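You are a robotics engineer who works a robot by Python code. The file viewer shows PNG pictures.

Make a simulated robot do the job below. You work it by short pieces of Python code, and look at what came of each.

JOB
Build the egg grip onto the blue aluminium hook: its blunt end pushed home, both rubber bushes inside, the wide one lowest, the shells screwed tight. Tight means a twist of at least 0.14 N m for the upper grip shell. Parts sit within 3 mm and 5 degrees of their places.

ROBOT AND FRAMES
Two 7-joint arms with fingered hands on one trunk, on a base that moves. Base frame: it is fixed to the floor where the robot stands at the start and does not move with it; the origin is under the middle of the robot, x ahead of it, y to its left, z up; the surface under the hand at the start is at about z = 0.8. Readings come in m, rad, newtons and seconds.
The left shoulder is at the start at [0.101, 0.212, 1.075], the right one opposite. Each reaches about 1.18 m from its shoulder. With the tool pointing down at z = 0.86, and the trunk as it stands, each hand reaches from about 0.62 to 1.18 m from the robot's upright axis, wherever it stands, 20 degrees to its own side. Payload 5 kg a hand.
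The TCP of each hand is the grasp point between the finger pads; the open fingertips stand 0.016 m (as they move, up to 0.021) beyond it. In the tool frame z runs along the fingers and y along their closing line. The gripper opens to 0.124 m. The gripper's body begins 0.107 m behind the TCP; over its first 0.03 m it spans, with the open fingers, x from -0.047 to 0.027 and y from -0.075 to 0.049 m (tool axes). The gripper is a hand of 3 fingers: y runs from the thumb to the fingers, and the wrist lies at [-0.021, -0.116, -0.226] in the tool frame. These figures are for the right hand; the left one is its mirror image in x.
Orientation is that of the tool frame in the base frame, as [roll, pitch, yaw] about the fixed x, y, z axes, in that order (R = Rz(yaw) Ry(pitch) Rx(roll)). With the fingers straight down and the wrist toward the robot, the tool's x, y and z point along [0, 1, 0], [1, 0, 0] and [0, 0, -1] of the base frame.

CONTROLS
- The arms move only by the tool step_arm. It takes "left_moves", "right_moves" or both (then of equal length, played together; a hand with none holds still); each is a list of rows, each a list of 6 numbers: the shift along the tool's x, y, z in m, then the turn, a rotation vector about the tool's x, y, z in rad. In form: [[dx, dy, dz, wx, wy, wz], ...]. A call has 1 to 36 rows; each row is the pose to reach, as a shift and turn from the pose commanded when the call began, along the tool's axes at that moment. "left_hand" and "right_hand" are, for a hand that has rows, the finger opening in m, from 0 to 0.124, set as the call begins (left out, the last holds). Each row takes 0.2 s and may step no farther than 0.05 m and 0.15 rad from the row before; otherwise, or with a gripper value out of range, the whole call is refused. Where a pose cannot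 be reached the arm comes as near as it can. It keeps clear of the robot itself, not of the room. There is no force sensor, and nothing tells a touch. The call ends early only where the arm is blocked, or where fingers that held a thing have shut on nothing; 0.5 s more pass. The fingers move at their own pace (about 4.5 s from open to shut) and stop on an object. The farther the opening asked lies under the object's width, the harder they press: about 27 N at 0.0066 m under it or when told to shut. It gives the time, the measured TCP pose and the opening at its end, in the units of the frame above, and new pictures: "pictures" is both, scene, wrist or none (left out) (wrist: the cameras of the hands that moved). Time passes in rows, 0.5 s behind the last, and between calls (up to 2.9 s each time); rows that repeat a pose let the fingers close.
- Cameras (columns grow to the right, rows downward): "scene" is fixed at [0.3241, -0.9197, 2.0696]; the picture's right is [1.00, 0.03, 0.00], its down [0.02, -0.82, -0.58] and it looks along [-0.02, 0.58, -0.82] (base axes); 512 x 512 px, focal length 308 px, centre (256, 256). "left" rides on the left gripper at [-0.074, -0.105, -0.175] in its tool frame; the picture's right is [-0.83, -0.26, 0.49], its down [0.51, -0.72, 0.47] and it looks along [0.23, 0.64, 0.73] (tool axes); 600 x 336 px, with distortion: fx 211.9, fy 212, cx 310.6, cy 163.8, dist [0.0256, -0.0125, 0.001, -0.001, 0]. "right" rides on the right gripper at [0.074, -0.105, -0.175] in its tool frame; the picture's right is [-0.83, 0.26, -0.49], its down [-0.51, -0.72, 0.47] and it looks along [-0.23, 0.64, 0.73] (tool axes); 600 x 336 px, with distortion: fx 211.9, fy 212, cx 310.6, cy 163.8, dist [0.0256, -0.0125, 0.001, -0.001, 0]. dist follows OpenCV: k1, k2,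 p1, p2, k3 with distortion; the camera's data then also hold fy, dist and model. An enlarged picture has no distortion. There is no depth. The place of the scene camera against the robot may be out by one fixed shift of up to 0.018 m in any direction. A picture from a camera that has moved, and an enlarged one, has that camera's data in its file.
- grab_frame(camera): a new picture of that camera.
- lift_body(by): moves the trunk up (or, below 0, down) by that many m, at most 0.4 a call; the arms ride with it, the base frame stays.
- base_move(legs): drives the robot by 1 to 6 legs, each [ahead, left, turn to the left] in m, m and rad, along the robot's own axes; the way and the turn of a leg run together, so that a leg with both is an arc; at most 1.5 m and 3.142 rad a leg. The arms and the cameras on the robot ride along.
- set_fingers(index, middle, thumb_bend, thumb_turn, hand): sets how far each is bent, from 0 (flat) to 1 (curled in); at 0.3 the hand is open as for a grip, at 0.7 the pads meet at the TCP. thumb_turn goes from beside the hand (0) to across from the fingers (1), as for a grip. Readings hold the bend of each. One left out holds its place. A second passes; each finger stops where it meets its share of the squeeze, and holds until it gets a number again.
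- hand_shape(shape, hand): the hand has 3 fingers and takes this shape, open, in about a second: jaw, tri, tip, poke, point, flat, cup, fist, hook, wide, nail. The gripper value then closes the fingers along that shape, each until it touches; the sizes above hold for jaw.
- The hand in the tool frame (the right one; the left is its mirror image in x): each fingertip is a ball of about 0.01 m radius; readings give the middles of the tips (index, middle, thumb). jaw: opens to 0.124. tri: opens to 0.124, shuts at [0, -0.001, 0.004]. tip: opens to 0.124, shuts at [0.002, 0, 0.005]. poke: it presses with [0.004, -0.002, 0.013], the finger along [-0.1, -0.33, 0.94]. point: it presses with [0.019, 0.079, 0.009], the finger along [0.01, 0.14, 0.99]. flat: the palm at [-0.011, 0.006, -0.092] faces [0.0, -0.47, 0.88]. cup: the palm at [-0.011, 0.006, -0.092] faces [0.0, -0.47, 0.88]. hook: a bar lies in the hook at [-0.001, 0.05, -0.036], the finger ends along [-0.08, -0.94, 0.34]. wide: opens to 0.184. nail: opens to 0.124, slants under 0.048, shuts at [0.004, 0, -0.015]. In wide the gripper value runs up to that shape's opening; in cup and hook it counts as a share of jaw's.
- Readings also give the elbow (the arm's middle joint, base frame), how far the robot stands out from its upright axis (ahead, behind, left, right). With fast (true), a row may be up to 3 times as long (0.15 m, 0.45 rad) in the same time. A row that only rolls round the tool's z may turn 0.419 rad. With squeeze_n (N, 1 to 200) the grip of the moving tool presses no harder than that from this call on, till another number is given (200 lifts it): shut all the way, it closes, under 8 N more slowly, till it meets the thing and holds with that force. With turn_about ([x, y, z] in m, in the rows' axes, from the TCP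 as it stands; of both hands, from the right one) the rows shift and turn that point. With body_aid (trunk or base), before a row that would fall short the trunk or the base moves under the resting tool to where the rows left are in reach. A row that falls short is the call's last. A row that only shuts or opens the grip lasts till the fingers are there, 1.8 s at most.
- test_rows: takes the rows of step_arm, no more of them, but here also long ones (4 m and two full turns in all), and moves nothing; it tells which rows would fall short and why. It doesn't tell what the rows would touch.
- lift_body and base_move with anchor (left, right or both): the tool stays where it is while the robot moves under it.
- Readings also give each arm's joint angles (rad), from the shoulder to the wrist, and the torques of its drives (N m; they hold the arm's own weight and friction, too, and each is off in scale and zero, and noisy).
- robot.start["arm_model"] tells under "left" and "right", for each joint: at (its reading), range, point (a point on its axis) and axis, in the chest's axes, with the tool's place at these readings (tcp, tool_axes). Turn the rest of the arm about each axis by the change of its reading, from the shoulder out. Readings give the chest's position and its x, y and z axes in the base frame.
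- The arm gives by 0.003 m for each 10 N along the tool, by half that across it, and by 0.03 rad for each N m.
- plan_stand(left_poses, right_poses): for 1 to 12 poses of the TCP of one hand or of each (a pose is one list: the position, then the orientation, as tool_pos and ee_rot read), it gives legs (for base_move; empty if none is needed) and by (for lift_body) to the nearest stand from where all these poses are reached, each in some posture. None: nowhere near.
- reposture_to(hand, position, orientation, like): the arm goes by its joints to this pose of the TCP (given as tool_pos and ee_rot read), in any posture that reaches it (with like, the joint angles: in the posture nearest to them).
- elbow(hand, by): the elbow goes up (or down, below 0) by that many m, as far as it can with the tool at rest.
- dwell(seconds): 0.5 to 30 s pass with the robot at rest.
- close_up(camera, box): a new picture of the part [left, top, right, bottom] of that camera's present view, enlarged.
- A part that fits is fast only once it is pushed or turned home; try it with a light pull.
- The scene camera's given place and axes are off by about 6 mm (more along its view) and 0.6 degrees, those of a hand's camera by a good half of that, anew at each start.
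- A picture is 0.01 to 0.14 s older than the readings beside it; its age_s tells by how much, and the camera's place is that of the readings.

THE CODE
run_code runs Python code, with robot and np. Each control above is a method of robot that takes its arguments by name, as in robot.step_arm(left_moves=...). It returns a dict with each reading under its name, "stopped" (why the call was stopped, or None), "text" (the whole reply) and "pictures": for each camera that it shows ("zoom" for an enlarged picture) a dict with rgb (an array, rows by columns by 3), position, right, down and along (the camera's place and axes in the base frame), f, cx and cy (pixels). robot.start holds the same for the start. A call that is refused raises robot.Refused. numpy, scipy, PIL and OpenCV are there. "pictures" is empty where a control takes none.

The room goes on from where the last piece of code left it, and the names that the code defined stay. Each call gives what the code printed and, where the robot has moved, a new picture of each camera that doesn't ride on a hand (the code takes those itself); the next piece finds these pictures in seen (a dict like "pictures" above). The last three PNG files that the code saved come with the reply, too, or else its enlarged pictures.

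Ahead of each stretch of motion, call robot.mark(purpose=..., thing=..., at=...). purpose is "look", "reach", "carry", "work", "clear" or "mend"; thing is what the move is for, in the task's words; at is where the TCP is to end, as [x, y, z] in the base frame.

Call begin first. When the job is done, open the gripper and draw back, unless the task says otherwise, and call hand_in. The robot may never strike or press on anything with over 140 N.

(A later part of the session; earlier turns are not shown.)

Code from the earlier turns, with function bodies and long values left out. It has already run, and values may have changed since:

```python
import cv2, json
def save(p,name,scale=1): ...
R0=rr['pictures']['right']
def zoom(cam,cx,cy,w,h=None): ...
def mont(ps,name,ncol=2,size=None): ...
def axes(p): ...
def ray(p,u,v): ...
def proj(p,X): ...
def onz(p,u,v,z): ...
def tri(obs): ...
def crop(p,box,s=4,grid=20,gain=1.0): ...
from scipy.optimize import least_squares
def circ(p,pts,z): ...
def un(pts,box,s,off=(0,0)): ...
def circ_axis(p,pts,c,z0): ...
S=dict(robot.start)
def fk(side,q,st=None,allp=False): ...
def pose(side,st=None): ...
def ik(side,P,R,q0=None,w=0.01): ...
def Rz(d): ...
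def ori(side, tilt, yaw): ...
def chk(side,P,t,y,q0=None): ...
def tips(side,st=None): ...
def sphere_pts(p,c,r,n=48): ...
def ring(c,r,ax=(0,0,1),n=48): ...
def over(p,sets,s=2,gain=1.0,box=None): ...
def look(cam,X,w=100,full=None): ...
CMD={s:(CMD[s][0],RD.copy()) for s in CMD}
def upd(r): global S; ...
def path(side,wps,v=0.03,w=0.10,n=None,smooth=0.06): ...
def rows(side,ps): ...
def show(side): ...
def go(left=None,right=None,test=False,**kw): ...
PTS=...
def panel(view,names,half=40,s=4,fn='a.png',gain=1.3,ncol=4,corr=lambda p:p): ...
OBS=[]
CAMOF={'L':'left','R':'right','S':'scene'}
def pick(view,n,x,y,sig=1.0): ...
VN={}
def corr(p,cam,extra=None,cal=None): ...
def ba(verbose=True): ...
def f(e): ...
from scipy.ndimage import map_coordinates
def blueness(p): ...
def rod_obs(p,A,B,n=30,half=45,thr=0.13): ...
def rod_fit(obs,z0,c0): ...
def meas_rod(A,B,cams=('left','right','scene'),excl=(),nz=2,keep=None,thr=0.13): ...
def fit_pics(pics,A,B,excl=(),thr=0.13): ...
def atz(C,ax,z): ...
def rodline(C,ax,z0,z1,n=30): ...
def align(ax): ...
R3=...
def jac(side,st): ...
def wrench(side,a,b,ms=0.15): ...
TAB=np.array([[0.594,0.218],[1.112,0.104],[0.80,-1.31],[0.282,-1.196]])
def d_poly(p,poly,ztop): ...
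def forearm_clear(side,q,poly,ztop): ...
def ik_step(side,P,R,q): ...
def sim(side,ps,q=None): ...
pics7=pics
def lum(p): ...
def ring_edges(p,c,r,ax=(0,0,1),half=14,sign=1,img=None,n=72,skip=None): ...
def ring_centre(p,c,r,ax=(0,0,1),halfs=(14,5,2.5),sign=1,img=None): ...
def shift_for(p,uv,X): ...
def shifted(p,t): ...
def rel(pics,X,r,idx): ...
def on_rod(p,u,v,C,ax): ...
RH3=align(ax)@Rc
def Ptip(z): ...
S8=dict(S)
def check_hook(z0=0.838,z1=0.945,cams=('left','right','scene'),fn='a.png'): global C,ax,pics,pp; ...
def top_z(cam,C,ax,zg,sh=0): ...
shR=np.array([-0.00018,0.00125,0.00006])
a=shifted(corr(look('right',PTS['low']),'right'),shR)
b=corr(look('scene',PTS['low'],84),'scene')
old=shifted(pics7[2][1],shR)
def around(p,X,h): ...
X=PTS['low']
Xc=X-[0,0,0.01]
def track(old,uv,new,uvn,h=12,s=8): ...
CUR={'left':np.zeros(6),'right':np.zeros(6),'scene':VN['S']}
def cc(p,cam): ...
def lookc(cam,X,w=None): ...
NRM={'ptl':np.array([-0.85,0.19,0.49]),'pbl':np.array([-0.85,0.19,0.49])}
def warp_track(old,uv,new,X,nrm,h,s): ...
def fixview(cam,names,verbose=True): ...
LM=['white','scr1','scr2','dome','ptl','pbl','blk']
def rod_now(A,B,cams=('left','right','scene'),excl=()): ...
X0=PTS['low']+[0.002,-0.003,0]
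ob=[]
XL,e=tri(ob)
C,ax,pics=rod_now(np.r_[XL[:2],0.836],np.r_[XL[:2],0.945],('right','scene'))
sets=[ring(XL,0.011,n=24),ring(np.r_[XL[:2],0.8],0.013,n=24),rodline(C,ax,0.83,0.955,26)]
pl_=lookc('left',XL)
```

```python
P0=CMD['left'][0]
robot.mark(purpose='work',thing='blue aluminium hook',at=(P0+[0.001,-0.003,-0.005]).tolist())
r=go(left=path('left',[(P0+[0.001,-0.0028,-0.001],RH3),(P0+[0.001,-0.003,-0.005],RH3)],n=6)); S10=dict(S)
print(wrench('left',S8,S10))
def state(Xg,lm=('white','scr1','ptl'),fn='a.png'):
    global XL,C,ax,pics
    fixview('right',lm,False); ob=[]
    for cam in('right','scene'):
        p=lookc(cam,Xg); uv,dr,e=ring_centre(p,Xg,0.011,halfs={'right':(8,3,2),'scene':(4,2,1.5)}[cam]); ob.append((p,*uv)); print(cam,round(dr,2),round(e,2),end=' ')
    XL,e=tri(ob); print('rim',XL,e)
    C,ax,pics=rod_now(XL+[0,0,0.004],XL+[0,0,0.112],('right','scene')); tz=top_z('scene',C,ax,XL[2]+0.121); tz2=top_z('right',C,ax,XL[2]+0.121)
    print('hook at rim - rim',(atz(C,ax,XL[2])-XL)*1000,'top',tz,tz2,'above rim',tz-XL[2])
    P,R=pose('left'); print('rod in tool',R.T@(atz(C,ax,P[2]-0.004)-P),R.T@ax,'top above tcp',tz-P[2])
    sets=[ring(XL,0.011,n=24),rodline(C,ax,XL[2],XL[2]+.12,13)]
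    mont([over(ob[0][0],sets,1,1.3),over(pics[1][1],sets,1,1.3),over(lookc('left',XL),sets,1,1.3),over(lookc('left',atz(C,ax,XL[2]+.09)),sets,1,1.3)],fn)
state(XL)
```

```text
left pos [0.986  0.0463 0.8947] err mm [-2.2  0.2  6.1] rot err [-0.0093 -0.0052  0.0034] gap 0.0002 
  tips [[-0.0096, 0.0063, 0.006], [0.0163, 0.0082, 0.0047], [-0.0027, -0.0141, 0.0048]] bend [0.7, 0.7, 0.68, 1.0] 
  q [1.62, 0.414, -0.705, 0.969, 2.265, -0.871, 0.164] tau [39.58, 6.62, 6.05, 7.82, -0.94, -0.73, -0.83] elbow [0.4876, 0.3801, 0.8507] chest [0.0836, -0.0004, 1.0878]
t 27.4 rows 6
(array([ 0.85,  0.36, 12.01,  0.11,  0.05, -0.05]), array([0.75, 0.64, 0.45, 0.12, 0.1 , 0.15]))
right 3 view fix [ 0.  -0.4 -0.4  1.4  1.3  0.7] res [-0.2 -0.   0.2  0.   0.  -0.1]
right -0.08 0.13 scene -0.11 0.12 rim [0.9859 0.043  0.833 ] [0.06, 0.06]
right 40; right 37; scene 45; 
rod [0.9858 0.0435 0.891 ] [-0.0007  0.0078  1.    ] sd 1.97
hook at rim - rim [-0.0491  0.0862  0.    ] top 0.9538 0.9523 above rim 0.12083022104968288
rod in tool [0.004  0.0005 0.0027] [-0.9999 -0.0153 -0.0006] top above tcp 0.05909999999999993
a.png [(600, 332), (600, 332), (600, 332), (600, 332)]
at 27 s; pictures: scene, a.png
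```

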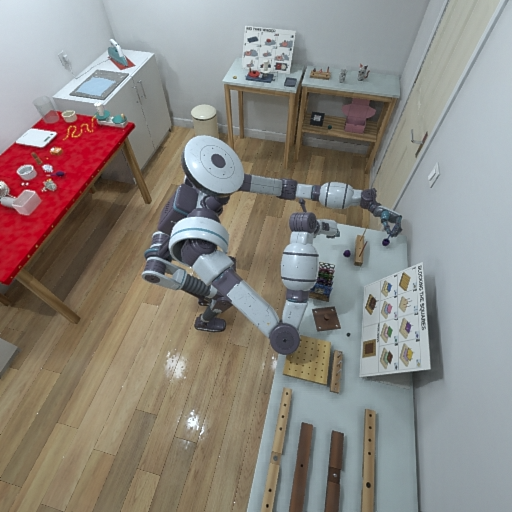

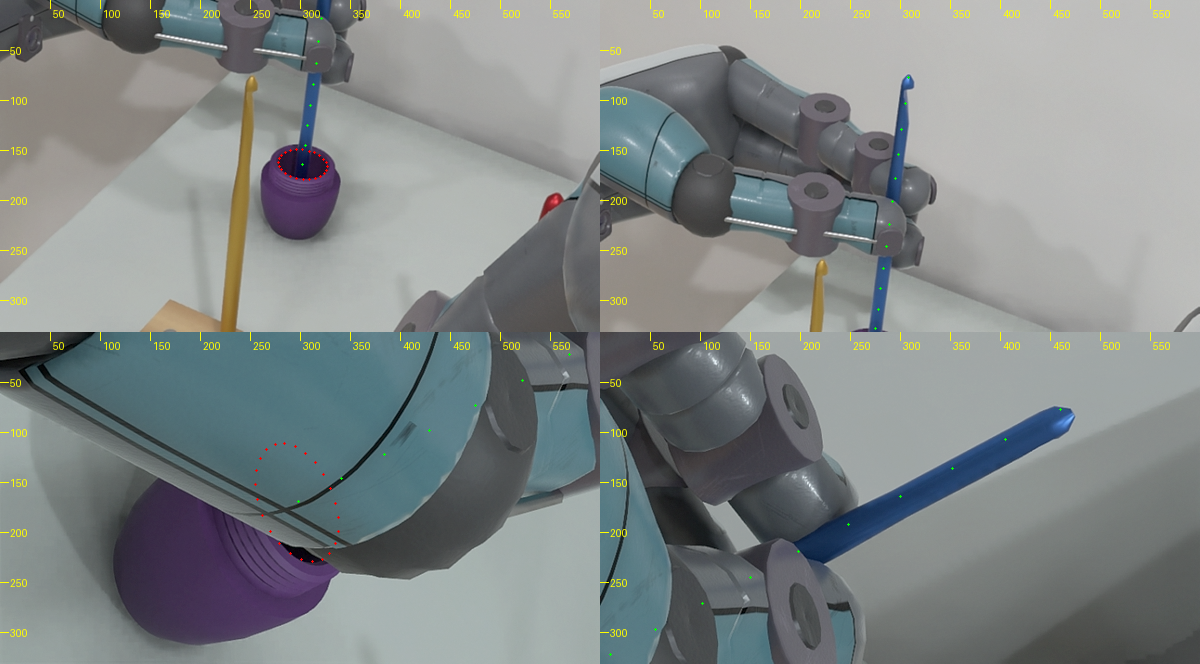

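```python
P0=CMD['left'][0]
robot.mark(purpose='work',thing='blue aluminium hook',at=(P0+[0,0,0.016]).tolist())
r=go(left=path('left',[(P0+[0,0,0.016],RH3)],n=5)); S11=dict(S)
print(wrench('left',S8,S11))
pz=lookc('right',XL); ps=lookc('scene',XL); pl_=lookc('left',XL)
mont([over(pz,[ring(XL,0.011,n=24)],4,1.4,around(pz,XL-[0,0,.008],60)),over(ps,[ring(XL,0.011,n=24)],6,1.4,around(ps,XL-[0,0,.008],40)),over(pl_,[ring(XL,0.011,n=24)],1,1.4),lookc('left',XL+[0,0,.09])],'a.png')
```

```text
left pos [0.988  0.0456 0.9052] err mm [-0.2 -0.5  0.6] rot err [-0.0037 -0.0057  0.0051] gap 0.0002 
  tips [[-0.0068, 0.0051, 0.0055], [0.0161, 0.0066, 0.0051], [-0.0006, -0.0143, 0.004]] bend [0.7, 0.7, 0.68, 1.0] 
  q [1.635, 0.429, -0.733, 0.988, 2.278, -0.853, 0.183] tau [51.4, 6.29, 11.95, 12.24, 1.53, -0.08, -0.19] elbow [0.4879, 0.3882, 0.8545] chest [0.0844, -0.0, 1.0879]
t 28.8 rows 5
(array([-0.1 , -0.04, -0.37, -0.03, -0.01, -0.02]), array([0.75, 0.65, 0.45, 0.12, 0.1 , 0.15]))
a.png [(480, 480), (480, 480), (600, 332), (600, 332)]
at 29 s; pictures: scene, a.png
```

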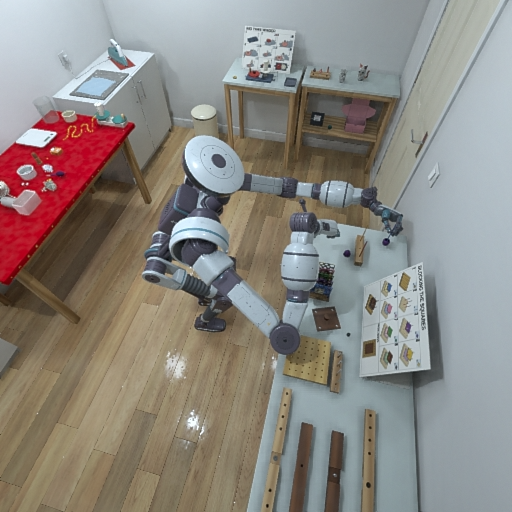

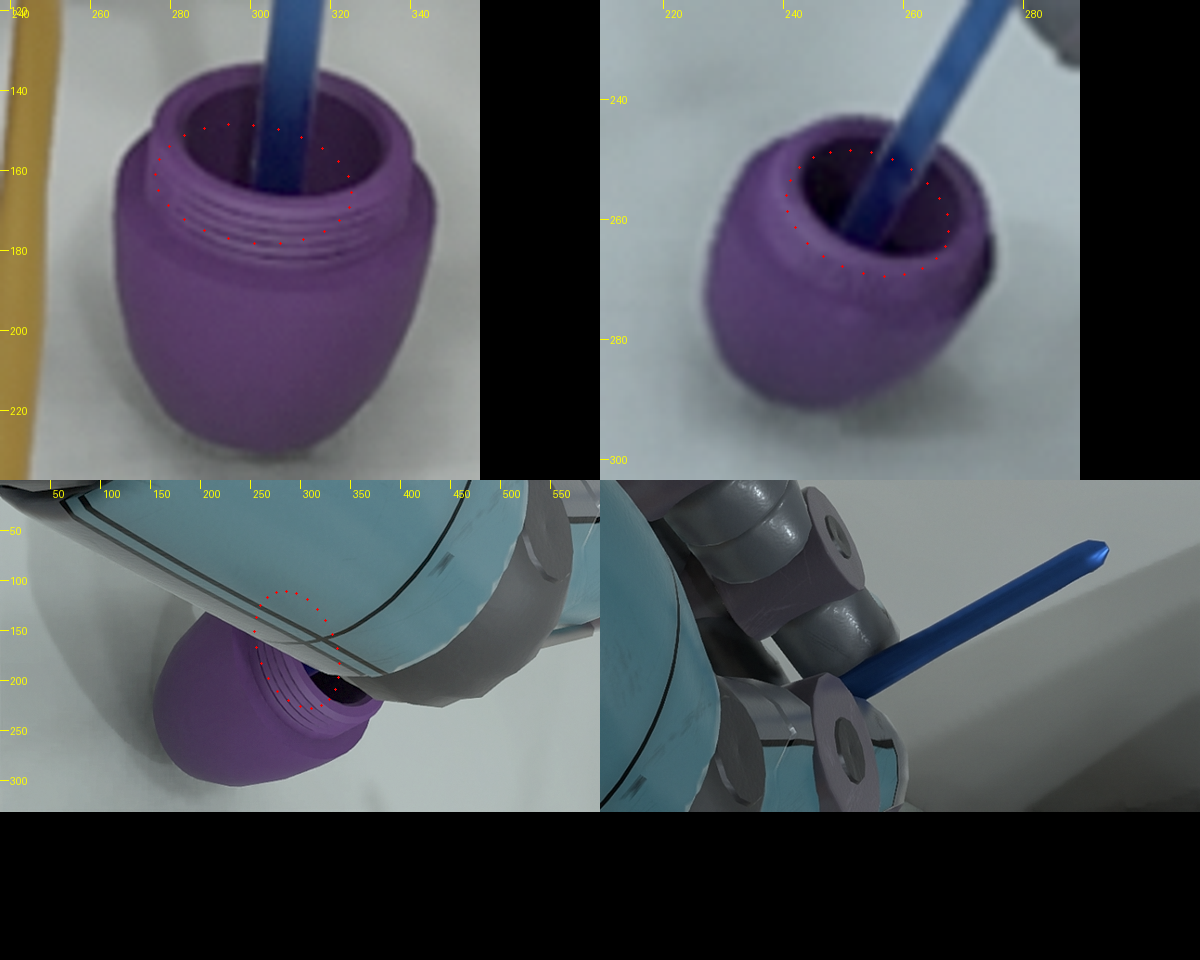

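```python
state(XL+[-0.001,-0.002,0.008])
# squares rack: top corners from the two right views
print(tri([(corr(R0,'right'),75/2,420/2),(corr(R3,'right'),731/2,605/2)]),tri([(corr(R0,'right'),315/2,338/2),(corr(R3,'right'),860/2,462/2)]),tri([(corr(R0,'right'),128/2,460/2),(corr(R3,'right'),772/2,630/2)]))
sqs=lookc('scene',[0.63,-0.2,0.86]); sqr=zoom('right',420,280,200,112)
mont([sqs,sqr],'b.png')
```

```text
right 3 view fix [-0.2 -0.4 -0.5  1.4  0.6 -0.2] res [-0.2 -0.   0.2  0.1  0.  -0.1]
right -0.72 0.11 scene -0.4 0.16 rim [0.9851 0.0408 0.8397] [0.04, 0.04]
right 39; right 35; scene 45; 
rod [0.9859 0.0427 0.8977] [0.0128 0.0274 0.9995] sd 0.1
hook at rim - rim [0.0807 0.2556 0.    ] top 0.9605 0.959 above rim 0.12076122791438237
rod in tool [ 0.004  -0.0014  0.0032] [-0.9996 -0.0068 -0.0281] top above tcp 0.055300000000000016
a.png [(600, 332), (600, 332), (600, 332), (600, 332)]
(array([ 0.5857, -0.1234,  0.8702]), [7.19, 7.19]) (array([ 0.6778, -0.1914,  0.9063]), [0.32, 0.32]) (array([ 0.5807, -0.1524,  0.8595]), [5.75, 5.75])
b.png [(512, 512), (600, 332)]
at 29 s; pictures: a.png, b.png
```

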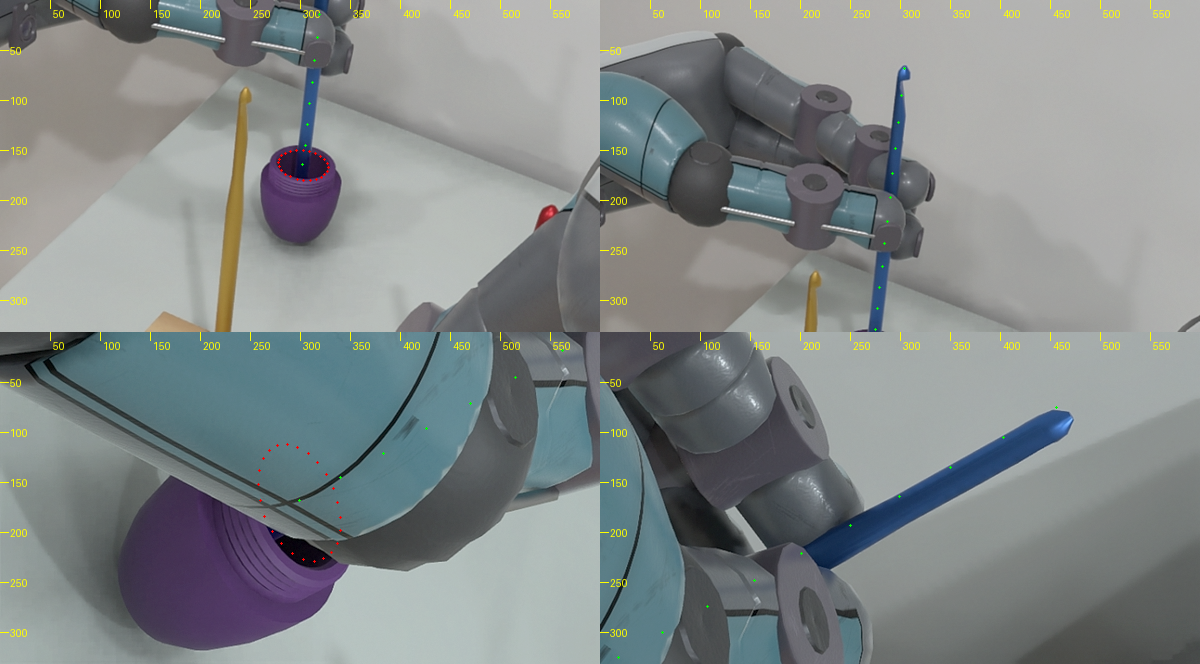

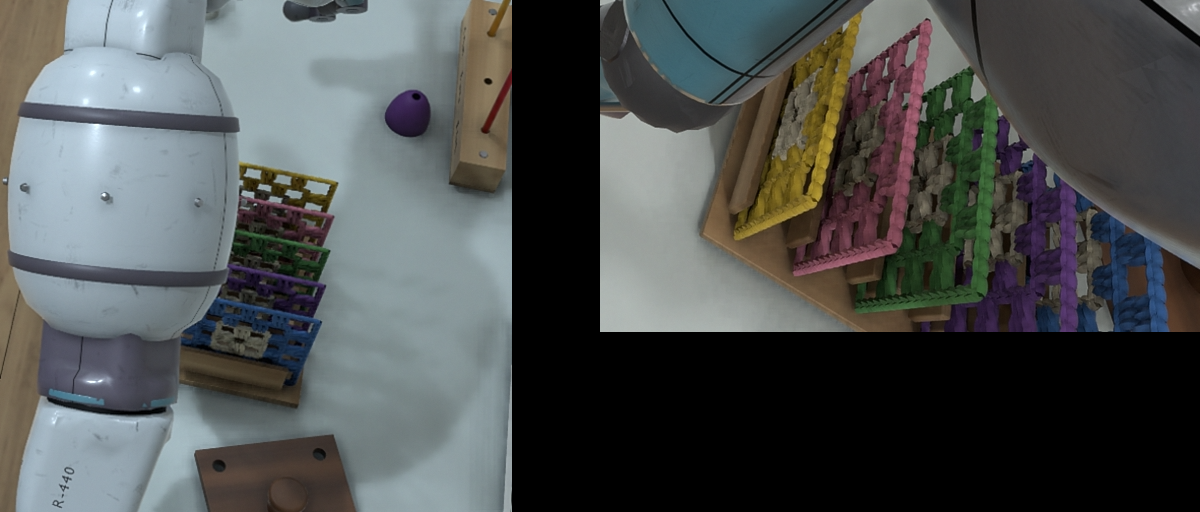

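```python
Pc,Rc=CMD['left']
base_t=Rc.T@(XL-ax*0.0329-Pc); RH4=Rz(-13)@align(ax)@Rc
WS=np.array([0.735,0.115,0.800])
def Pb(X,R=None): return np.array(X)-(RH4 if R is None else R)@base_t
Rm_=Rz(-4)@align(ax)@Rc
pl=path('left',[(Pb([0.925,0.115,0.818],Rm_),Rm_),(Pb([0.84,0.13,0.82]),RH4),(Pb(WS+[0.005,0,0.014]),RH4),(Pb(WS+[0,0,0.004]),RH4)],v=0.022,smooth=0.05)
pl+=[(Pb(WS+[0,0,z]),RH4) for z in(0.0015,-0.0005)]
print(np.array([p+R@base_t for p,R in pl]))
o=sim('left',pl); print(min(forearm_clear('left',k[0],TAB,0.8) for k in o),o[-1][0])
t=go(left=pl,test=True)
if 'every row is in reach' in t:
    robot.mark(purpose='carry',thing='lower grip shell with the blue hook',at=pl[-1][0].tolist())
    r=go(left=pl,pictures='wrist'); S12=dict(S)
    save(robot.grab_frame(camera='right')['pictures']['right'],'b.png',2)
    Xg=WS+[0,0,0.033]
    mont([over(lookc('right',Xg),[ring(Xg,0.011,n=24)],1,1.3),over(lookc('left',Xg),[ring(Xg,0.011,n=24)],1,1.3),lookc('scene',Xg),lookc('left',Xg+[0,0,.09])],'a.png')
```

```text
[[0.9829 0.0421 0.8072]
 [0.9776 0.0488 0.8082]
 [0.9687 0.06   0.8098]
 [0.9563 0.0756 0.8121]
 [0.9435 0.0916 0.8145]
 [0.93   0.1063 0.8167]
 [0.9134 0.1158 0.8181]
 [0.8939 0.1204 0.8187]
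 [0.8738 0.124  0.8192]
 [0.8537 0.1271 0.8196]
 [0.8336 0.128  0.8194]
 [0.8136 0.126  0.8184]
 [0.7935 0.123  0.8172]
 [0.7735 0.12   0.816 ]
 [0.7547 0.1173 0.8138]
 [0.743  0.1158 0.8095]
 [0.7369 0.1152 0.8055]
 [0.735  0.115  0.804 ]
 [0.735  0.115  0.8015]
 [0.735  0.115  0.7995]]
0.09278107120345283 [ 1.2929  0.8348 -0.6446  1.6552  2.3967 -0.8915  0.2477]
every row is in reach
left fingertips at the last pose, as now bent (base frame): [[0.741, 0.111, 0.904], [0.742, 0.111, 0.881], [0.723, 0.12, 0.898]]
left pos [0.7382 0.1168 0.8978] err mm [ 0.1 -1.1  0.4] rot err [-0.0016  0.0013  0.0037] gap 0.0002 
  tips [[-0.0088, 0.0057, 0.005], [0.0164, 0.0083, 0.0044], [0.0005, -0.0137, 0.0044]] bend [0.7, 0.7, 0.68, 1.0] 
  q [1.288, 0.834, -0.639, 1.66, 2.395, -0.888, 0.253] tau [33.44, 16.83, 14.5, 8.85, 0.99, -0.13, -0.36] elbow [0.327, 0.5554, 0.8268] chest [0.0841, -0.0001, 1.0877]
t 33.2 rows 20
a.png [(600, 332), (600, 332), (512, 512), (600, 332)]
at 33 s; pictures: scene, b.png, a.png
```

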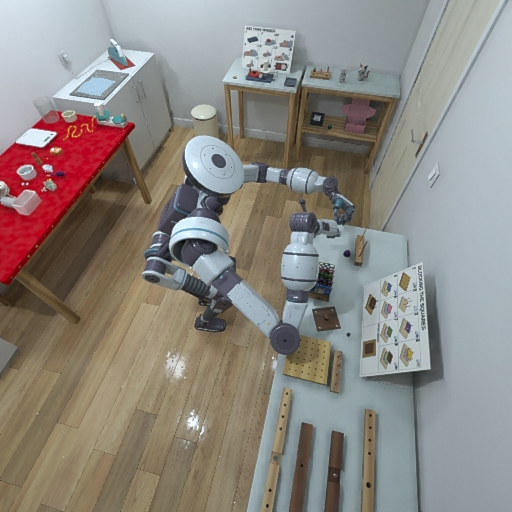

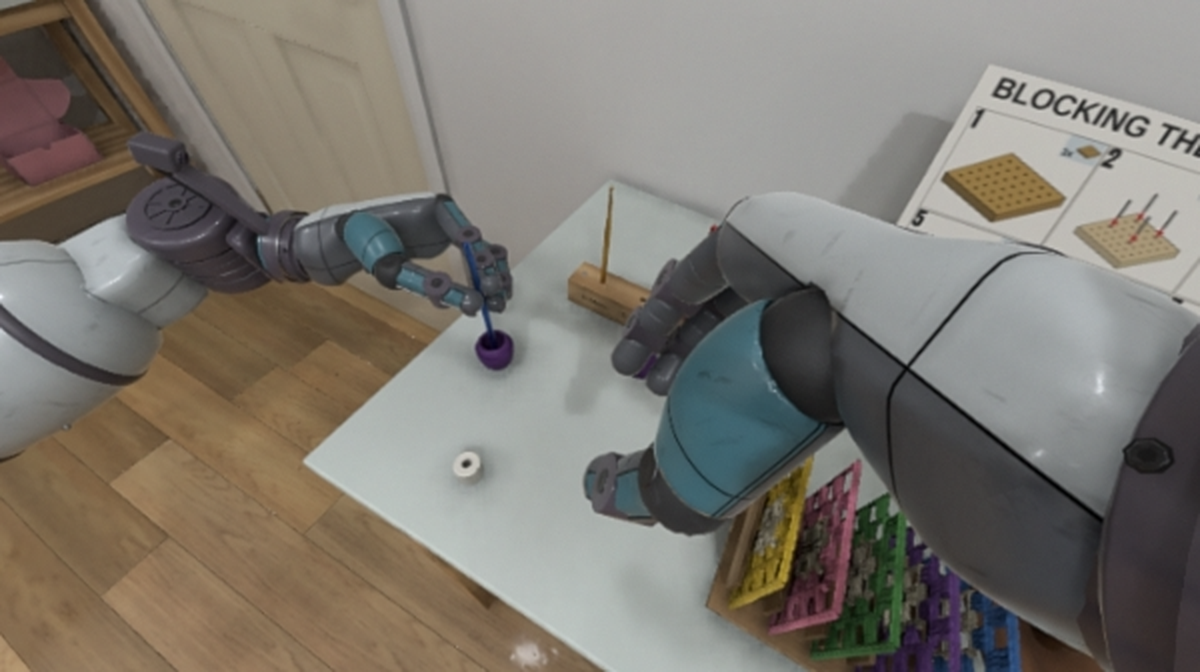

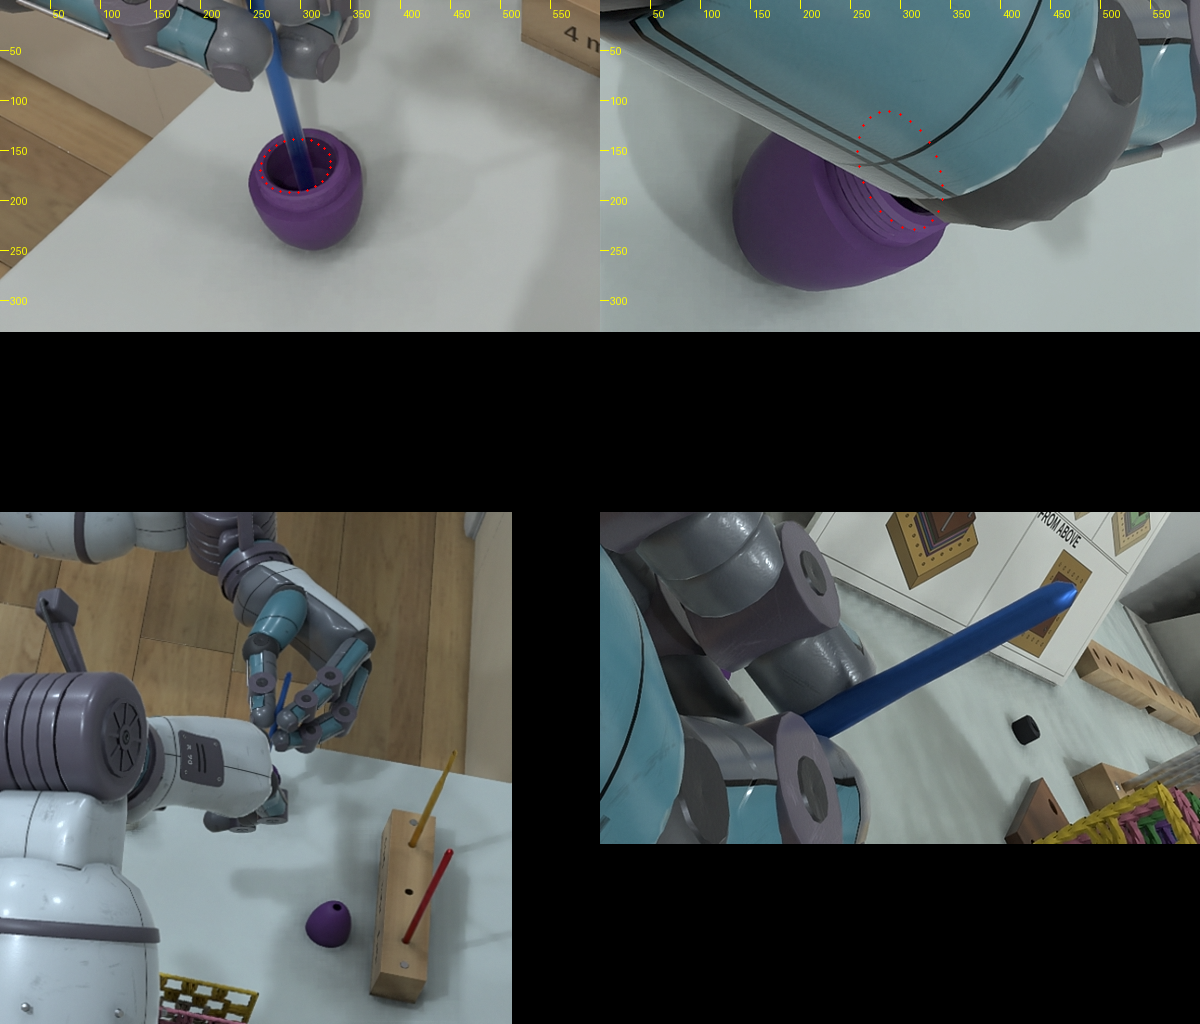

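```python
fixview('right',['white','scr1','ptl'],False); fixview('left',['ptl','pbl','blk','dome','scr2'])
C,ax,pics=rod_now(Xg+[0,0,0.004],Xg+[0,0,0.112])
p=lookc('right',Xg); uv,dr,e=ring_centre(p,Xg,0.011,halfs=(10,3,2)); XL=on_rod(p,*uv,C,ax); print('rim',XL,dr,e,'top',top_z('left',C,ax,0.954),top_z('scene',C,ax,0.954))
if XL[2]<0.835 and ax[2]>0.995:
    Pc,Rc=CMD['left']; RL=ori('left',62,-30)
    Ppre=np.r_[XL[:2],0.817]-RL@np.array([0,0,0.075])+[0,0,0.005]
    robot.mark(purpose='clear',thing='blue aluminium hook',at=Ppre.tolist())
    pl=[(Pc,Rc)]*4+path('left',[(Pc-Rc[:,2]*0.035,Rc),(Ppre,RL)],v=0.02)
    r=go(left=pl,left_hand=0.06)
    r=robot.hand_shape(shape='tip',hand='left'); upd(r); show('left')
    save(robot.grab_frame(camera='right')['pictures']['right'],'b.png',2)
    save(robot.grab_frame(camera='left')['pictures']['left'],'c.png',2)
    mont([lookc('right',Ppre,150),lookc('scene',Ppre+[0,0.03,0.02])],'a.png')
```

```text
right 2 view fix [-0.2 -0.4 -0.5  1.7  0.4 -0.1] res [-0.1 -0.   0.1 -0.1]
  left ptl [ 5.2 -4. ] 0.99
  left pbl [ 12.2 -12. ] 0.72
  left blk [ 5.2 -2.8] 0.99
  left dome [-16.   -4.5] 0.77
  left scr2 [-16.   -1.2] 0.44
left 2 view fix [-0.4  0.3  0.2 -1.7 -3.2  0.7] res [-0.   0.1 -0.2  0. ]
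left 2; left 22; right 35; right 35; scene 2; 
rod [0.735  0.1155 0.891 ] [-0.0226  0.0281  0.9993] sd 0.1
rim [0.7363 0.1139 0.8339] 0.9141218264937947 0.349790133855535 top 0.9566 0.954
left pos [0.7681 0.1711 0.8569] err mm [-1.3 -0.2 -0.3] rot err [-0.0052  0.0027 -0.0037] gap 0.0594 
  tips [[-0.0087, 0.0402, 0.0043], [0.016, 0.039, 0.0052], [0.0, -0.041, 0.0041]] bend [0.51, 0.51, 0.51, 1.0] 
  q [1.48, 0.871, -0.745, 1.531, 2.136, -1.103, 0.129] tau [38.41, 16.47, 16.4, 8.06, 1.53, 0.36, -0.18] elbow [0.3613, 0.5622, 0.8744] chest [0.0844, -0.0, 1.0879]
t 38.1 rows 14
left pos [0.7678 0.1712 0.8568] err mm [-1.6 -0.1 -0.4] rot err [-0.0052  0.0027 -0.0017] gap 0.117 
  tips [[-0.0004, 0.0715, 0.0038], [0.0131, -0.004, -0.0541], [0.0003, -0.071, 0.0023]] bend [0.3, 0.92, 0.34, 0.98] 
  q [1.48, 0.871, -0.745, 1.531, 2.136, -1.103, 0.129] tau [38.3, 15.72, 16.25, 7.86, 1.68, 0.28, -0.17] elbow [0.3613, 0.5622, 0.8744] chest [0.0843, -0.0, 1.0879]
a.png [(600, 332), (512, 512)]
at 40 s; pictures: scene, b.png, c.png, a.png
```

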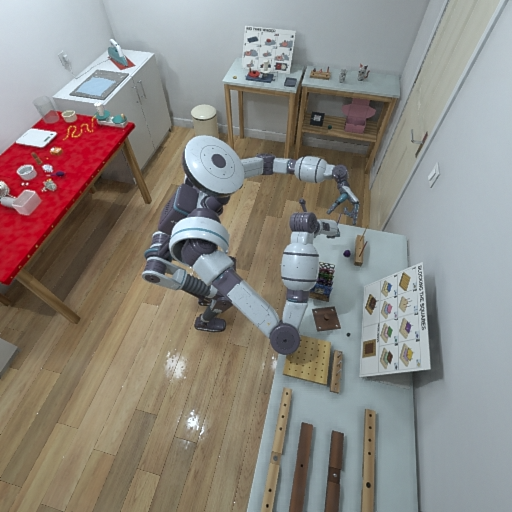

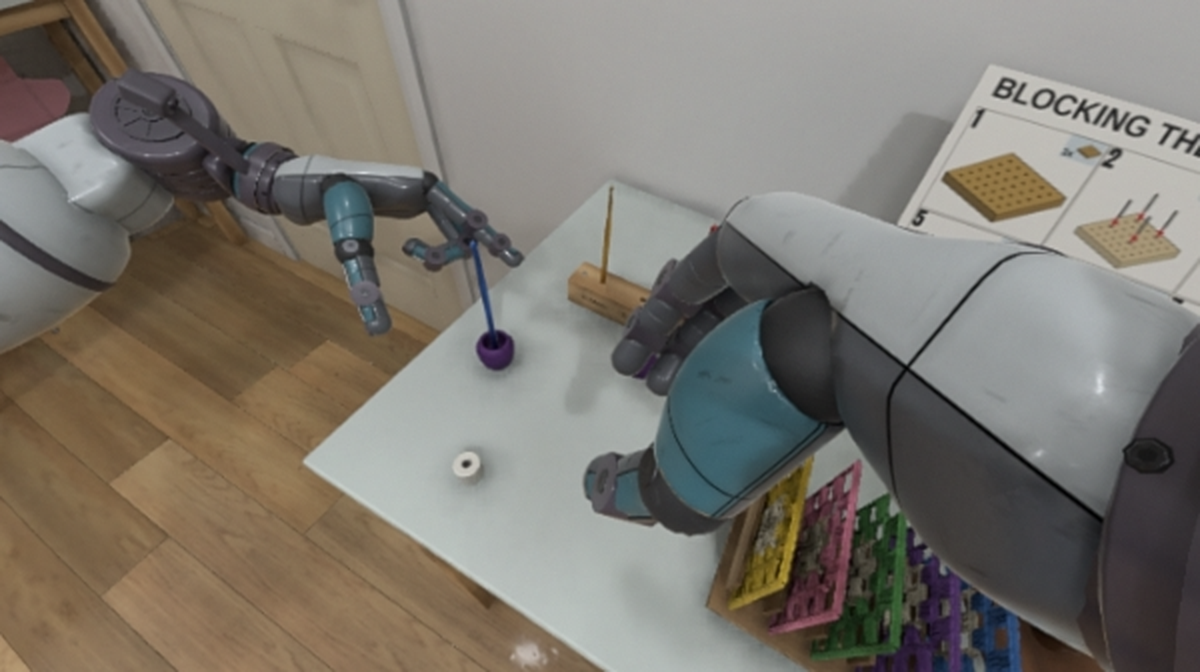

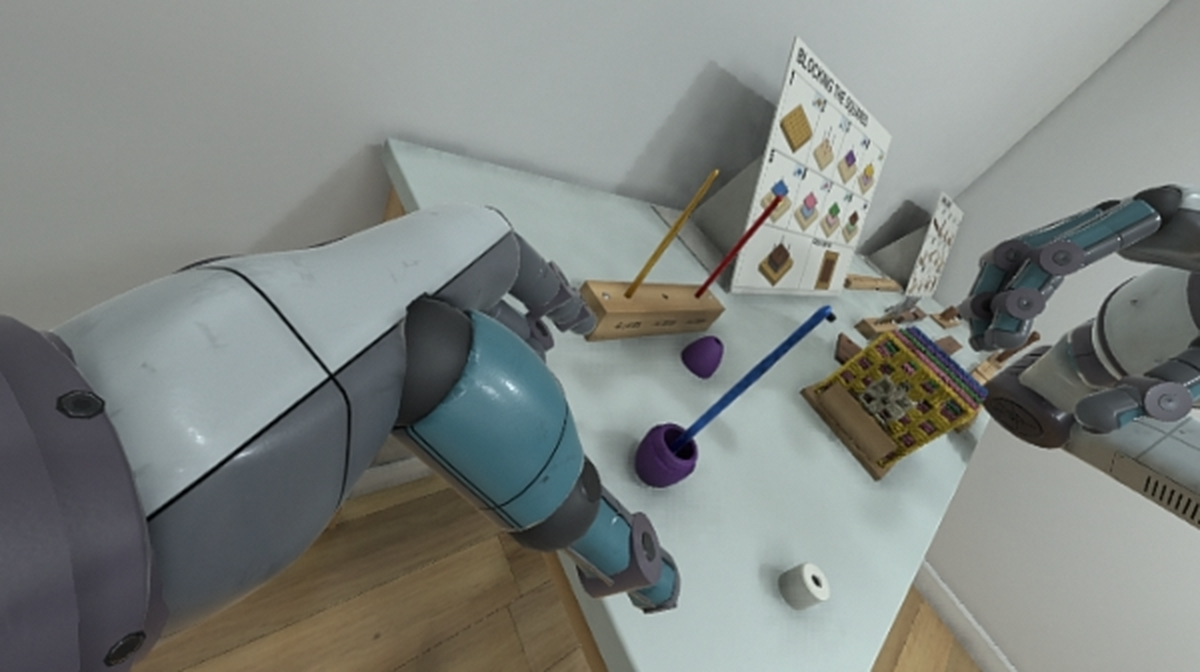

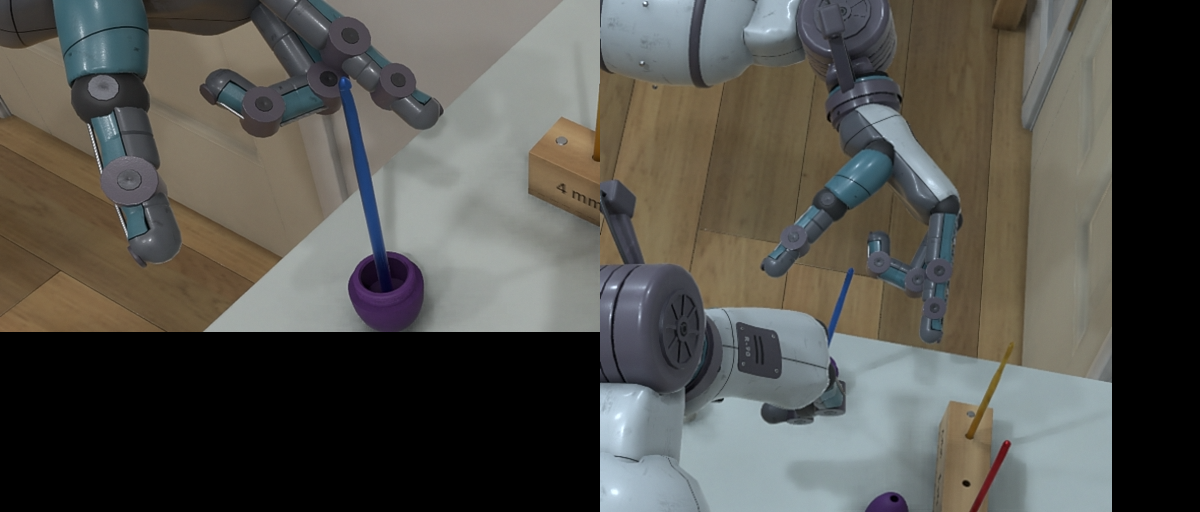

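```python
def addview(v,got,sig=1.0):
    for raw,X,uv,n in got: OBS.append((v,CAMOF[v[0]],raw,n,uv[0],uv[1],sig))
fixview('right',['white','scr1','ptl'],False); g=fixview('left',['ptl','dome','scr1','scr2','white']); 
Xg=np.array([0.7363,0.1139,0.8329]); ob=[]
for cam in('left','right'):
    p=lookc(cam,Xg); uv,dr,e=ring_centre(p,Xg,0.011,halfs=(14,4,2)); ob.append((p,*uv)); print(cam,dr,e)
XL,e=tri(ob); print('rim',XL,e)
C,ax,pics=rod_now(XL+[0,0,0.004],XL+[0,0,0.075],('left','right')); print((atz(C,ax,XL[2])-XL)*1000,'top',top_z('left',C,ax,0.954),top_z('right',C,ax,0.954))
pr1=lookc('right',Ppre,150); ps1=lookc('scene',Ppre+[0,0.03,0.02]); P,R=pose('left')
for n,a,b in[('thumb IP',(128,179),(195,236)),('thumb MCP',(102,87),(224,200)),('mid DIP',(263,104),(281,262)),('idx DIP',(398,79),(335,308)),('idx PIP',(350,35),(339,270))]:
    X,e=tri([(pr1,*a),(ps1,*b)]); print(n,R.T@(X-P),e)
pw=lookc('left',PTS['white']-[0,0,.01]); pd=lookc('left',PTS['dome']-[0,0,.015]); pL=lookc('left',XL-[0,0,.015])
W=PTS['white']; D=PTS['dome']
mont([over(pw,[ring(np.r_[W[:2],0.822],.0105,n=20),ring(np.r_[W[:2],0.801],.0105,n=20)],3,1.2,around(pw,W-[0,0,.01],95)),
 over(pd,[ring(np.r_[D[:2],0.8+h],0.018*np.sqrt(1-(h/0.0335)**2),n=20) for h in(0,.008,.016,.024)],3,1.5,around(pd,D-[0,0,.015],95)),
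 over(pL,[ring(np.r_[XL[:2],0.8+h],rr,n=20) for h,rr in((0,.0122),(.007,.015),(.014,.0168),(.026,.018),(.033,.0147))],2,1.5,around(pL,XL-[0,0,.015],130))],'a.png',3)
```

```text
right 2 view fix [-0.1 -0.4 -0.5  1.7  0.4 -0.2] res [-0.1 -0.   0.1 -0.1]
  left ptl [ 6.5 -0.5] 0.99
  left dome [6. 0.] 0.98
  left scr1 [ 6.  -2.5] 0.65
  left scr2 [ 6.  -0.8] 0.82
  left white [ 9.  -1.2] 0.95
left 4 view fix [-1.3  0.2 -0.2  0.1 -2.  -0.2] res [-0.4 -0.1  0.6 -0.6  0.1  0.3 -0.4  0.3]
left -0.2224612302091417 0.17114612025795628
right 0.03134787173612371 0.09639420256401188
rim [0.7371 0.1129 0.8325] [0.0, 0.0]
left 49; left 50; right 60; right 60; 
rod [0.7369 0.1129 0.872 ] [-0.004  -0.0033  1.    ] sd 0.03
[0.0221 0.1253 0.    ] top 0.9553 0.9538
thumb IP [-0.0087 -0.066  -0.0266] [0.53, 0.53]
thumb MCP [-0.0287 -0.0555 -0.0599] [1.3, 1.3]
mid DIP [ 0.0091  0.0078 -0.0404] [0.84, 0.84]
idx DIP [-0.0117  0.0678 -0.0155] [1.08, 1.08]
idx PIP [-0.0186  0.0569 -0.0445] [0.74, 0.74]
a.png [(570, 570), (570, 570), (520, 520)]
at 43 s; pictures: a.png
```

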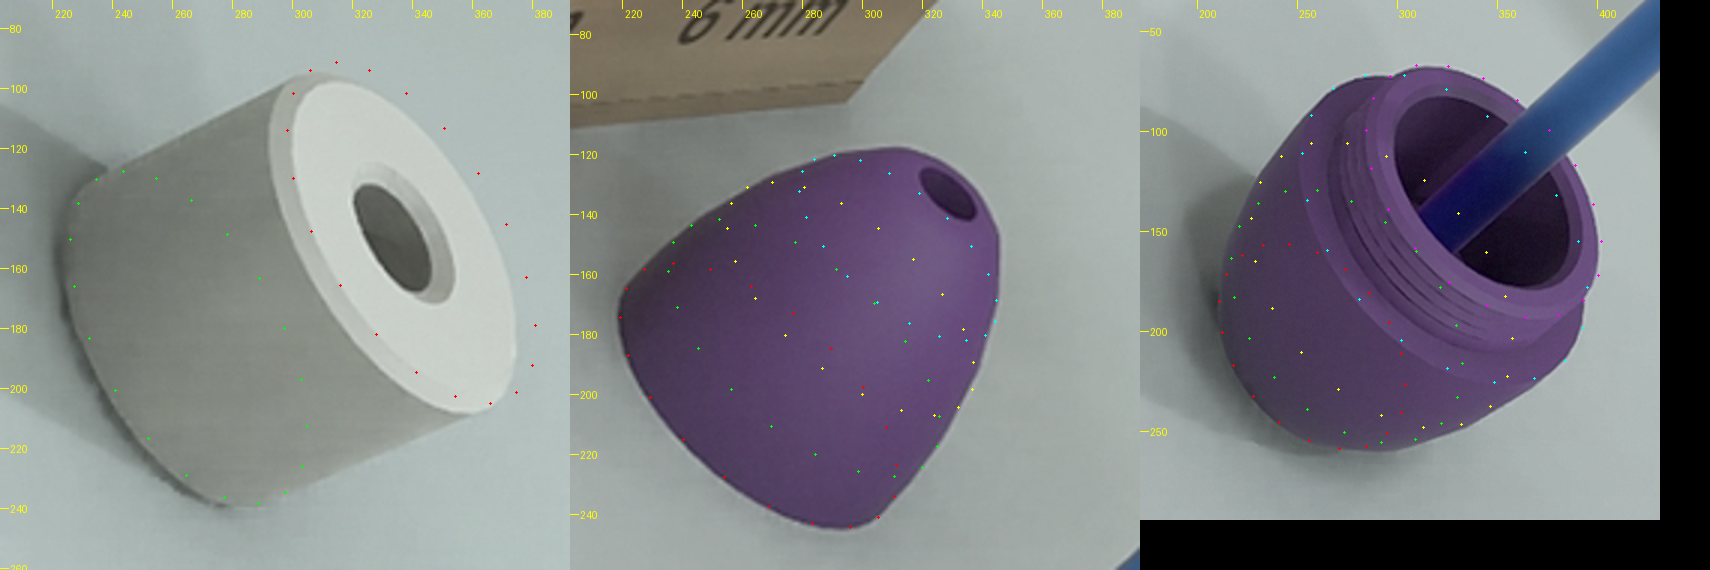

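```python
RACK=np.array([[0.58,-0.115],[0.70,-0.14],[0.67,-0.30],[0.55,-0.275]])
WS=np.r_[XL[:2],0.7998]
def dense(wps,start):
    keep=CMD['right']; out=[]; CMD['right']=start
    for w in wps: seg=path('right',[w]); out.append(seg); CMD['right']=seg[-1]
    CMD['right']=keep; return out
W=PTS['white']; B=PTS['blk']; D=PTS['dome']
seq=[([W[0],W[1],0.818],ori('right',25,0)),([W[0],W[1],0.98],ori('right',25,0)),(WS+[0,0,.18],ori('right',25,30)),(WS+[0,0,.045],ori('right',25,30)),(WS+[0,-0.1,.16],ori('right',25,0)),
 ([B[0]-.03,B[1],0.98],ori('right',25,-30)),([B[0],B[1],0.81],ori('right',25,-30)),([B[0]-.03,B[1],0.98],ori('right',25,-30)),(WS+[0,0,.18],ori('right',25,30)),(WS+[0,0,.045],ori('right',25,30)),
 ([D[0],D[1],0.82],ori('right',25,-70)),(WS+[0,0,.18],ori('right',25,50)),(WS+[0,0,.045],ori('right',25,50)),(WS+[0,0,.045],ori('right',25,-70))]
segs=dense(seq,CMD['right'])
def elbow_to(side,q,z):
    P,R=fk(side,q); q=np.array(q,float)
    for _ in range(200):
        p,r_,pts,axs=fk(side,q,allp=True)
        if abs(pts[3][2]-z)<0.003: break
        J=np.array([np.r_[np.cross(a,p-x),a] for x,a in zip(pts,axs)]).T; n=np.linalg.svd(J)[2][-1]
        if (fk(side,q+0.01*n,allp=True)[2][3][2]-pts[3][2])*(z-pts[3][2])<0: n=-n
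        q=ik_step(side,P,R,q+0.01*n)[0]
    return q
for ez in(0.91,1.05,1.12):
    q=elbow_to('right',S['right_joint angles'],ez); print('elbow',ez)
    for s in segs:
        o=sim('right',s,q); q=o[-1][0]; print('  ',np.round(s[-1][0],2),np.round(q,2),round(max(k[1] for k in o),3),np.round(o[-1][2][3],2),'rack',round(min(forearm_clear('right',k[0],RACK,0.91) for k in o),3))
```

```text
elbow 0.91
   [0.63 0.08 0.82] [ 1.52  0.52 -1.    2.28 -2.56  1.58 -1.67] 0.0 [ 0.44 -0.42  0.81] rack 0.016
   [0.63 0.08 0.98] [ 1.76  0.42 -0.84  2.26 -2.29  1.81 -1.64] 0.0 [ 0.51 -0.38  0.9 ] rack 0.015
   [0.74 0.11 0.98] [ 1.79  0.37 -0.8   1.81 -1.98  1.47 -2.37] 0.0 [ 0.53 -0.36  0.92] rack 0.018
   [0.74 0.11 0.84] [ 1.61  0.42 -0.86  1.83 -2.09  1.31 -2.43] 0.0 [ 0.48 -0.38  0.84] rack -0.036
   [0.74 0.01 0.96] [ 1.7   0.53 -0.76  2.05 -2.27  1.62 -1.9 ] 0.0 [ 0.49 -0.43  0.89] rack -0.033
   [ 0.7  -0.45  0.98] [ 1.15  1.4  -0.18  2.08 -1.95  1.29 -1.91] 0.0 [ 0.17 -0.68  1.02] rack 0.044
   [ 0.73 -0.45  0.81] [ 0.92  1.32 -0.27  2.02 -2.2   1.04 -1.87] 0.0 [ 0.17 -0.67  0.96] rack 0.166
   [ 0.7  -0.45  0.98] [ 1.15  1.4  -0.18  2.08 -1.95  1.29 -1.91] 0.0 [ 0.17 -0.68  1.02] rack 0.169
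   [0.74 0.11 0.98] [ 1.79  0.36 -0.78  1.81 -1.99  1.48 -2.37] 0.0 [ 0.53 -0.36  0.91] rack 0.018
   [0.74 0.11 0.84] [ 1.6   0.41 -0.85  1.83 -2.1   1.33 -2.44] 0.0 [ 0.48 -0.38  0.84] rack -0.039
   [ 0.78 -0.03  0.82] [ 1.99  0.45 -1.44  1.9  -2.45  2.01 -0.54] 0.087 [ 0.54 -0.39  0.98] rack -0.044
   [0.74 0.11 0.98] [ 2.15  0.52 -1.28  1.65 -1.4   1.1  -2.77] 0.003 [ 0.53 -0.42  1.06] rack 0.025
   [0.74 0.11 0.84] [ 2.    0.54 -1.35  1.67 -1.51  0.96 -2.82] 0.0 [ 0.52 -0.43  0.99] rack 0.042
   [0.74 0.11 0.84] [ 2.21  0.17 -1.65  1.8  -2.17  2.01 -0.26] 0.019 [ 0.58 -0.26  1.07] rack 0.014
elbow 1.05
   [0.63 0.08 0.82] [ 1.87  0.64 -1.37  2.28 -2.46  1.37 -1.39] 0.0 [ 0.48 -0.47  0.95] rack 0.028
   [0.63 0.08 0.98] [ 2.1   0.6  -1.2   2.26 -2.13  1.52 -1.42] 0.0 [ 0.51 -0.45  1.04] rack 0.032
   [0.74 0.11 0.98] [ 2.06  0.53 -1.17  1.81 -1.78  1.17 -2.27] 0.0 [ 0.53 -0.43  1.03] rack 0.112
   [0.74 0.11 0.84] [ 1.9   0.56 -1.25  1.83 -1.93  1.03 -2.29] 0.0 [ 0.51 -0.44  0.96] rack 0.026
   [0.74 0.01 0.96] [ 2.02  0.71 -1.17  2.05 -2.1   1.34 -1.7 ] 0.0 [ 0.48 -0.5   1.02] rack 0.03
   [ 0.7  -0.45  0.98] [ 1.92  1.52 -1.04  2.08 -1.89  1.15 -1.86] 0.0 [ 0.16 -0.69  1.08] rack 0.116
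   [ 0.73 -0.45  0.81] [ 1.72  1.48 -1.21  2.02 -2.17  0.86 -1.72] 0.0 [ 0.18 -0.68  1.05] rack 0.166
   [ 0.7  -0.45  0.98] [ 1.92  1.52 -1.04  2.08 -1.89  1.15 -1.86] 0.0 [ 0.16 -0.69  1.08] rack 0.169
   [0.74 0.11 0.98] [ 2.05  0.53 -1.15  1.81 -1.78  1.18 -2.27] 0.0 [ 0.53 -0.43  1.02] rack 0.109
   [0.74 0.11 0.84] [ 1.89  0.56 -1.24  1.83 -1.93  1.04 -2.29] 0.0 [ 0.51 -0.44  0.95] rack 0.024
   [ 0.78 -0.03  0.82] [ 2.    0.45 -1.46  1.9  -2.44  2.01 -0.53] 0.033 [ 0.54 -0.39  0.99] rack -0.016
   [0.74 0.11 0.98] [ 2.15  0.52 -1.28  1.65 -1.4   1.1  -2.77] 0.001 [ 0.53 -0.42  1.06] rack 0.025
   [0.74 0.11 0.84] [ 2.    0.54 -1.36  1.67 -1.51  0.96 -2.82] 0.0 [ 0.52 -0.43  0.99] rack 0.042
   [0.74 0.11 0.84] [ 2.21  0.17 -1.65  1.8  -2.17  2.01 -0.26] 0.018 [ 0.58 -0.26  1.07] rack 0.015
elbow 1.12
   [0.63 0.08 0.82] [ 2.09  0.65 -1.61  2.28 -2.42  1.25 -1.24] 0.0 [ 0.5  -0.47  1.03] rack 0.053
   [0.63 0.08 0.98] [ 2.32  0.65 -1.43  2.26 -2.07  1.34 -1.31] 0.0 [ 0.5  -0.47  1.12] rack 0.059
   [0.74 0.11 0.98] [ 2.25  0.58 -1.41  1.81 -1.67  1.   -2.24] 0.0 [ 0.52 -0.44  1.1 ] rack 0.163
   [0.74 0.11 0.84] [ 2.09  0.59 -1.5   1.83 -1.84  0.86 -2.22] 0.0 [ 0.51 -0.45  1.03] rack 0.056
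   [0.74 0.01 0.96] [ 2.25  0.76 -1.43  2.05 -2.04  1.18 -1.61] 0.0 [ 0.47 -0.51  1.09] rack 0.061
   [ 0.7  -0.45  0.98] [ 2.25  1.53 -1.39  2.08 -1.88  1.13 -1.85] 0.0 [ 0.16 -0.69  1.08] rack 0.152
   [ 0.73 -0.45  0.81] [ 2.05  1.48 -1.56  2.02 -2.17  0.83 -1.69] 0.0 [ 0.18 -0.69  1.06] rack 0.166
   [ 0.7  -0.45  0.98] [ 2.25  1.53 -1.39  2.08 -1.88  1.13 -1.85] 0.0 [ 0.16 -0.69  1.08] rack 0.169
   [0.74 0.11 0.98] [ 2.24  0.58 -1.4   1.81 -1.67  1.   -2.24] 0.0 [ 0.52 -0.44  1.1 ] rack 0.162
   [0.74 0.11 0.84] [ 2.09  0.59 -1.49  1.83 -1.85  0.86 -2.22] 0.0 [ 0.51 -0.45  1.03] rack 0.056
   [ 0.78 -0.03  0.82] [ 2.01  0.45 -1.47  1.9  -2.44  2.01 -0.53] 0.003 [ 0.54 -0.39  0.99] rack 0.024
   [0.74 0.11 0.98] [ 2.16  0.52 -1.29  1.65 -1.4   1.1  -2.77] 0.0 [ 0.53 -0.42  1.06] rack 0.026
   [0.74 0.11 0.84] [ 2.    0.54 -1.36  1.67 -1.51  0.96 -2.82] 0.0 [ 0.52 -0.43  0.99] rack 0.043
   [0.74 0.11 0.84] [ 2.21  0.17 -1.65  1.8  -2.17  2.01 -0.26] 0.018 [ 0.58 -0.26  1.07] rack 0.017
at 43 s; pictures: none, as the robot has not moved
```

```python
PIN=np.array([0.0005,0,0.004])   # pinch point in the right tool frame
RW=ori('right',25,0); PW=np.r_[W[:2],0.8145]-RW@PIN
robot.mark(purpose='reach',thing='wide rubber bush',at=PW.tolist())
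r=robot.elbow(hand='right',by=0.27); upd(r); print(r['stopped'])
r=robot.hand_shape(shape='tip',hand='right'); upd(r); show('right')
RL=ori('left',65,-30); PL=WS+[0,0,0.015]-RL@np.array([-0.0005,0,0.004]); print(PL)
pl=path('left',[(PL,RL)],n=9); pr_=path('right',[(PW+[0,-0.01,0.045],RW)],n=9)
print([round(forearm_clear('right',k[0],RACK,0.91),3) for k in sim('right',pr_)])
t=go(left=pl,right=pr_,test=True)
if 'every row is in reach' in t:
    robot.mark(purpose='reach',thing='lower grip shell and wide rubber bush',at=PL.tolist())
    r=go(left=pl,right=pr_,left_hand=0.05,right_hand=0.036,pictures='wrist'); S13=dict(S)
    save(r['pictures']['left'],'a.png',2); save(r['pictures']['right'],'b.png',2)
    mont([lookc('right',WS+[0,0,.02]),lookc('left',W+[0,0,.02]),lookc('right',W),lookc('left',WS+[0,0,.02])],'c.png')
```

```text
None
right pos [ 0.6206 -0.0346  0.9803] err mm [0.6 0.4 0.3] rot err [ 0.0027  0.0014 -0.0021] gap 0.1144 
  tips [[0.0, 0.0687, 0.0042], [-0.0125, -0.0054, -0.0533], [0.0, -0.0708, 0.0027]] bend [0.31, 0.91, 0.35, 0.98] 
  q [2.56, 0.944, -1.686, 2.353, -1.95, 1.1, -1.429] tau [26.11, -7.05, 11.96, -2.23, -0.69, -0.64, -0.03] elbow [0.3929, -0.5812, 1.1764] chest [0.0857, 0.0001, 1.0866]
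[0.739  0.1162 0.816 ]
[np.float64(0.203), np.float64(0.192), np.float64(0.179), np.float64(0.166), np.float64(0.153), np.float64(0.139), np.float64(0.125), np.float64(0.114), np.float64(0.11)]
every row is in reach
left fingertips at the last pose, as now bent (base frame): [[0.798, 0.078, 0.815], [0.763, 0.167, 0.828], [0.674, 0.151, 0.815]]
right fingertips at the last pose, as now bent (base frame): [[0.694, 0.073, 0.859], [0.621, 0.037, 0.906], [0.554, 0.073, 0.861]]
left pos [0.7376 0.1168 0.8153] err mm [-1.4  0.6 -0.7] rot err [0.0022 0.001  0.0036] gap 0.0506 
  tips [[-0.0009, 0.0334, 0.005], [0.012, -0.0044, -0.0566], [0.0006, -0.035, 0.0037]] bend [0.54, 0.93, 0.54, 1.0] 
  q [1.398, 0.855, -0.778, 1.63, 2.117, -0.976, 0.155] tau [37.67, 15.73, 16.38, 8.44, 1.63, 0.34, -0.17] elbow [0.3496, 0.5549, 0.852] chest [0.0849, 0.0005, 1.0872]
right pos [0.625  0.0737 0.8624] err mm [-0.1  2.4 -0.5] rot err [ 0.0027  0.0014 -0.0021] gap 0.0367 
  tips [[0.0015, 0.0269, 0.0053], [-0.0124, -0.0035, -0.0558], [-0.0001, -0.0295, 0.0037]] bend [0.58, 0.93, 0.58, 1.0] 
  q [2.361, 0.665, -1.773, 2.3, -2.3, 1.141, -1.14] tau [30.06, -0.62, 12.27, 0.22, -0.8, -0.32, 0.18] elbow [0.4946, -0.4768, 1.1279] chest [0.0849, 0.0005, 1.0872]
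t 49.5 rows 9
c.png [(600, 332), (600, 332), (600, 332), (600, 332)]
at 49 s; pictures: scene, a.png, b.png, c.png
```

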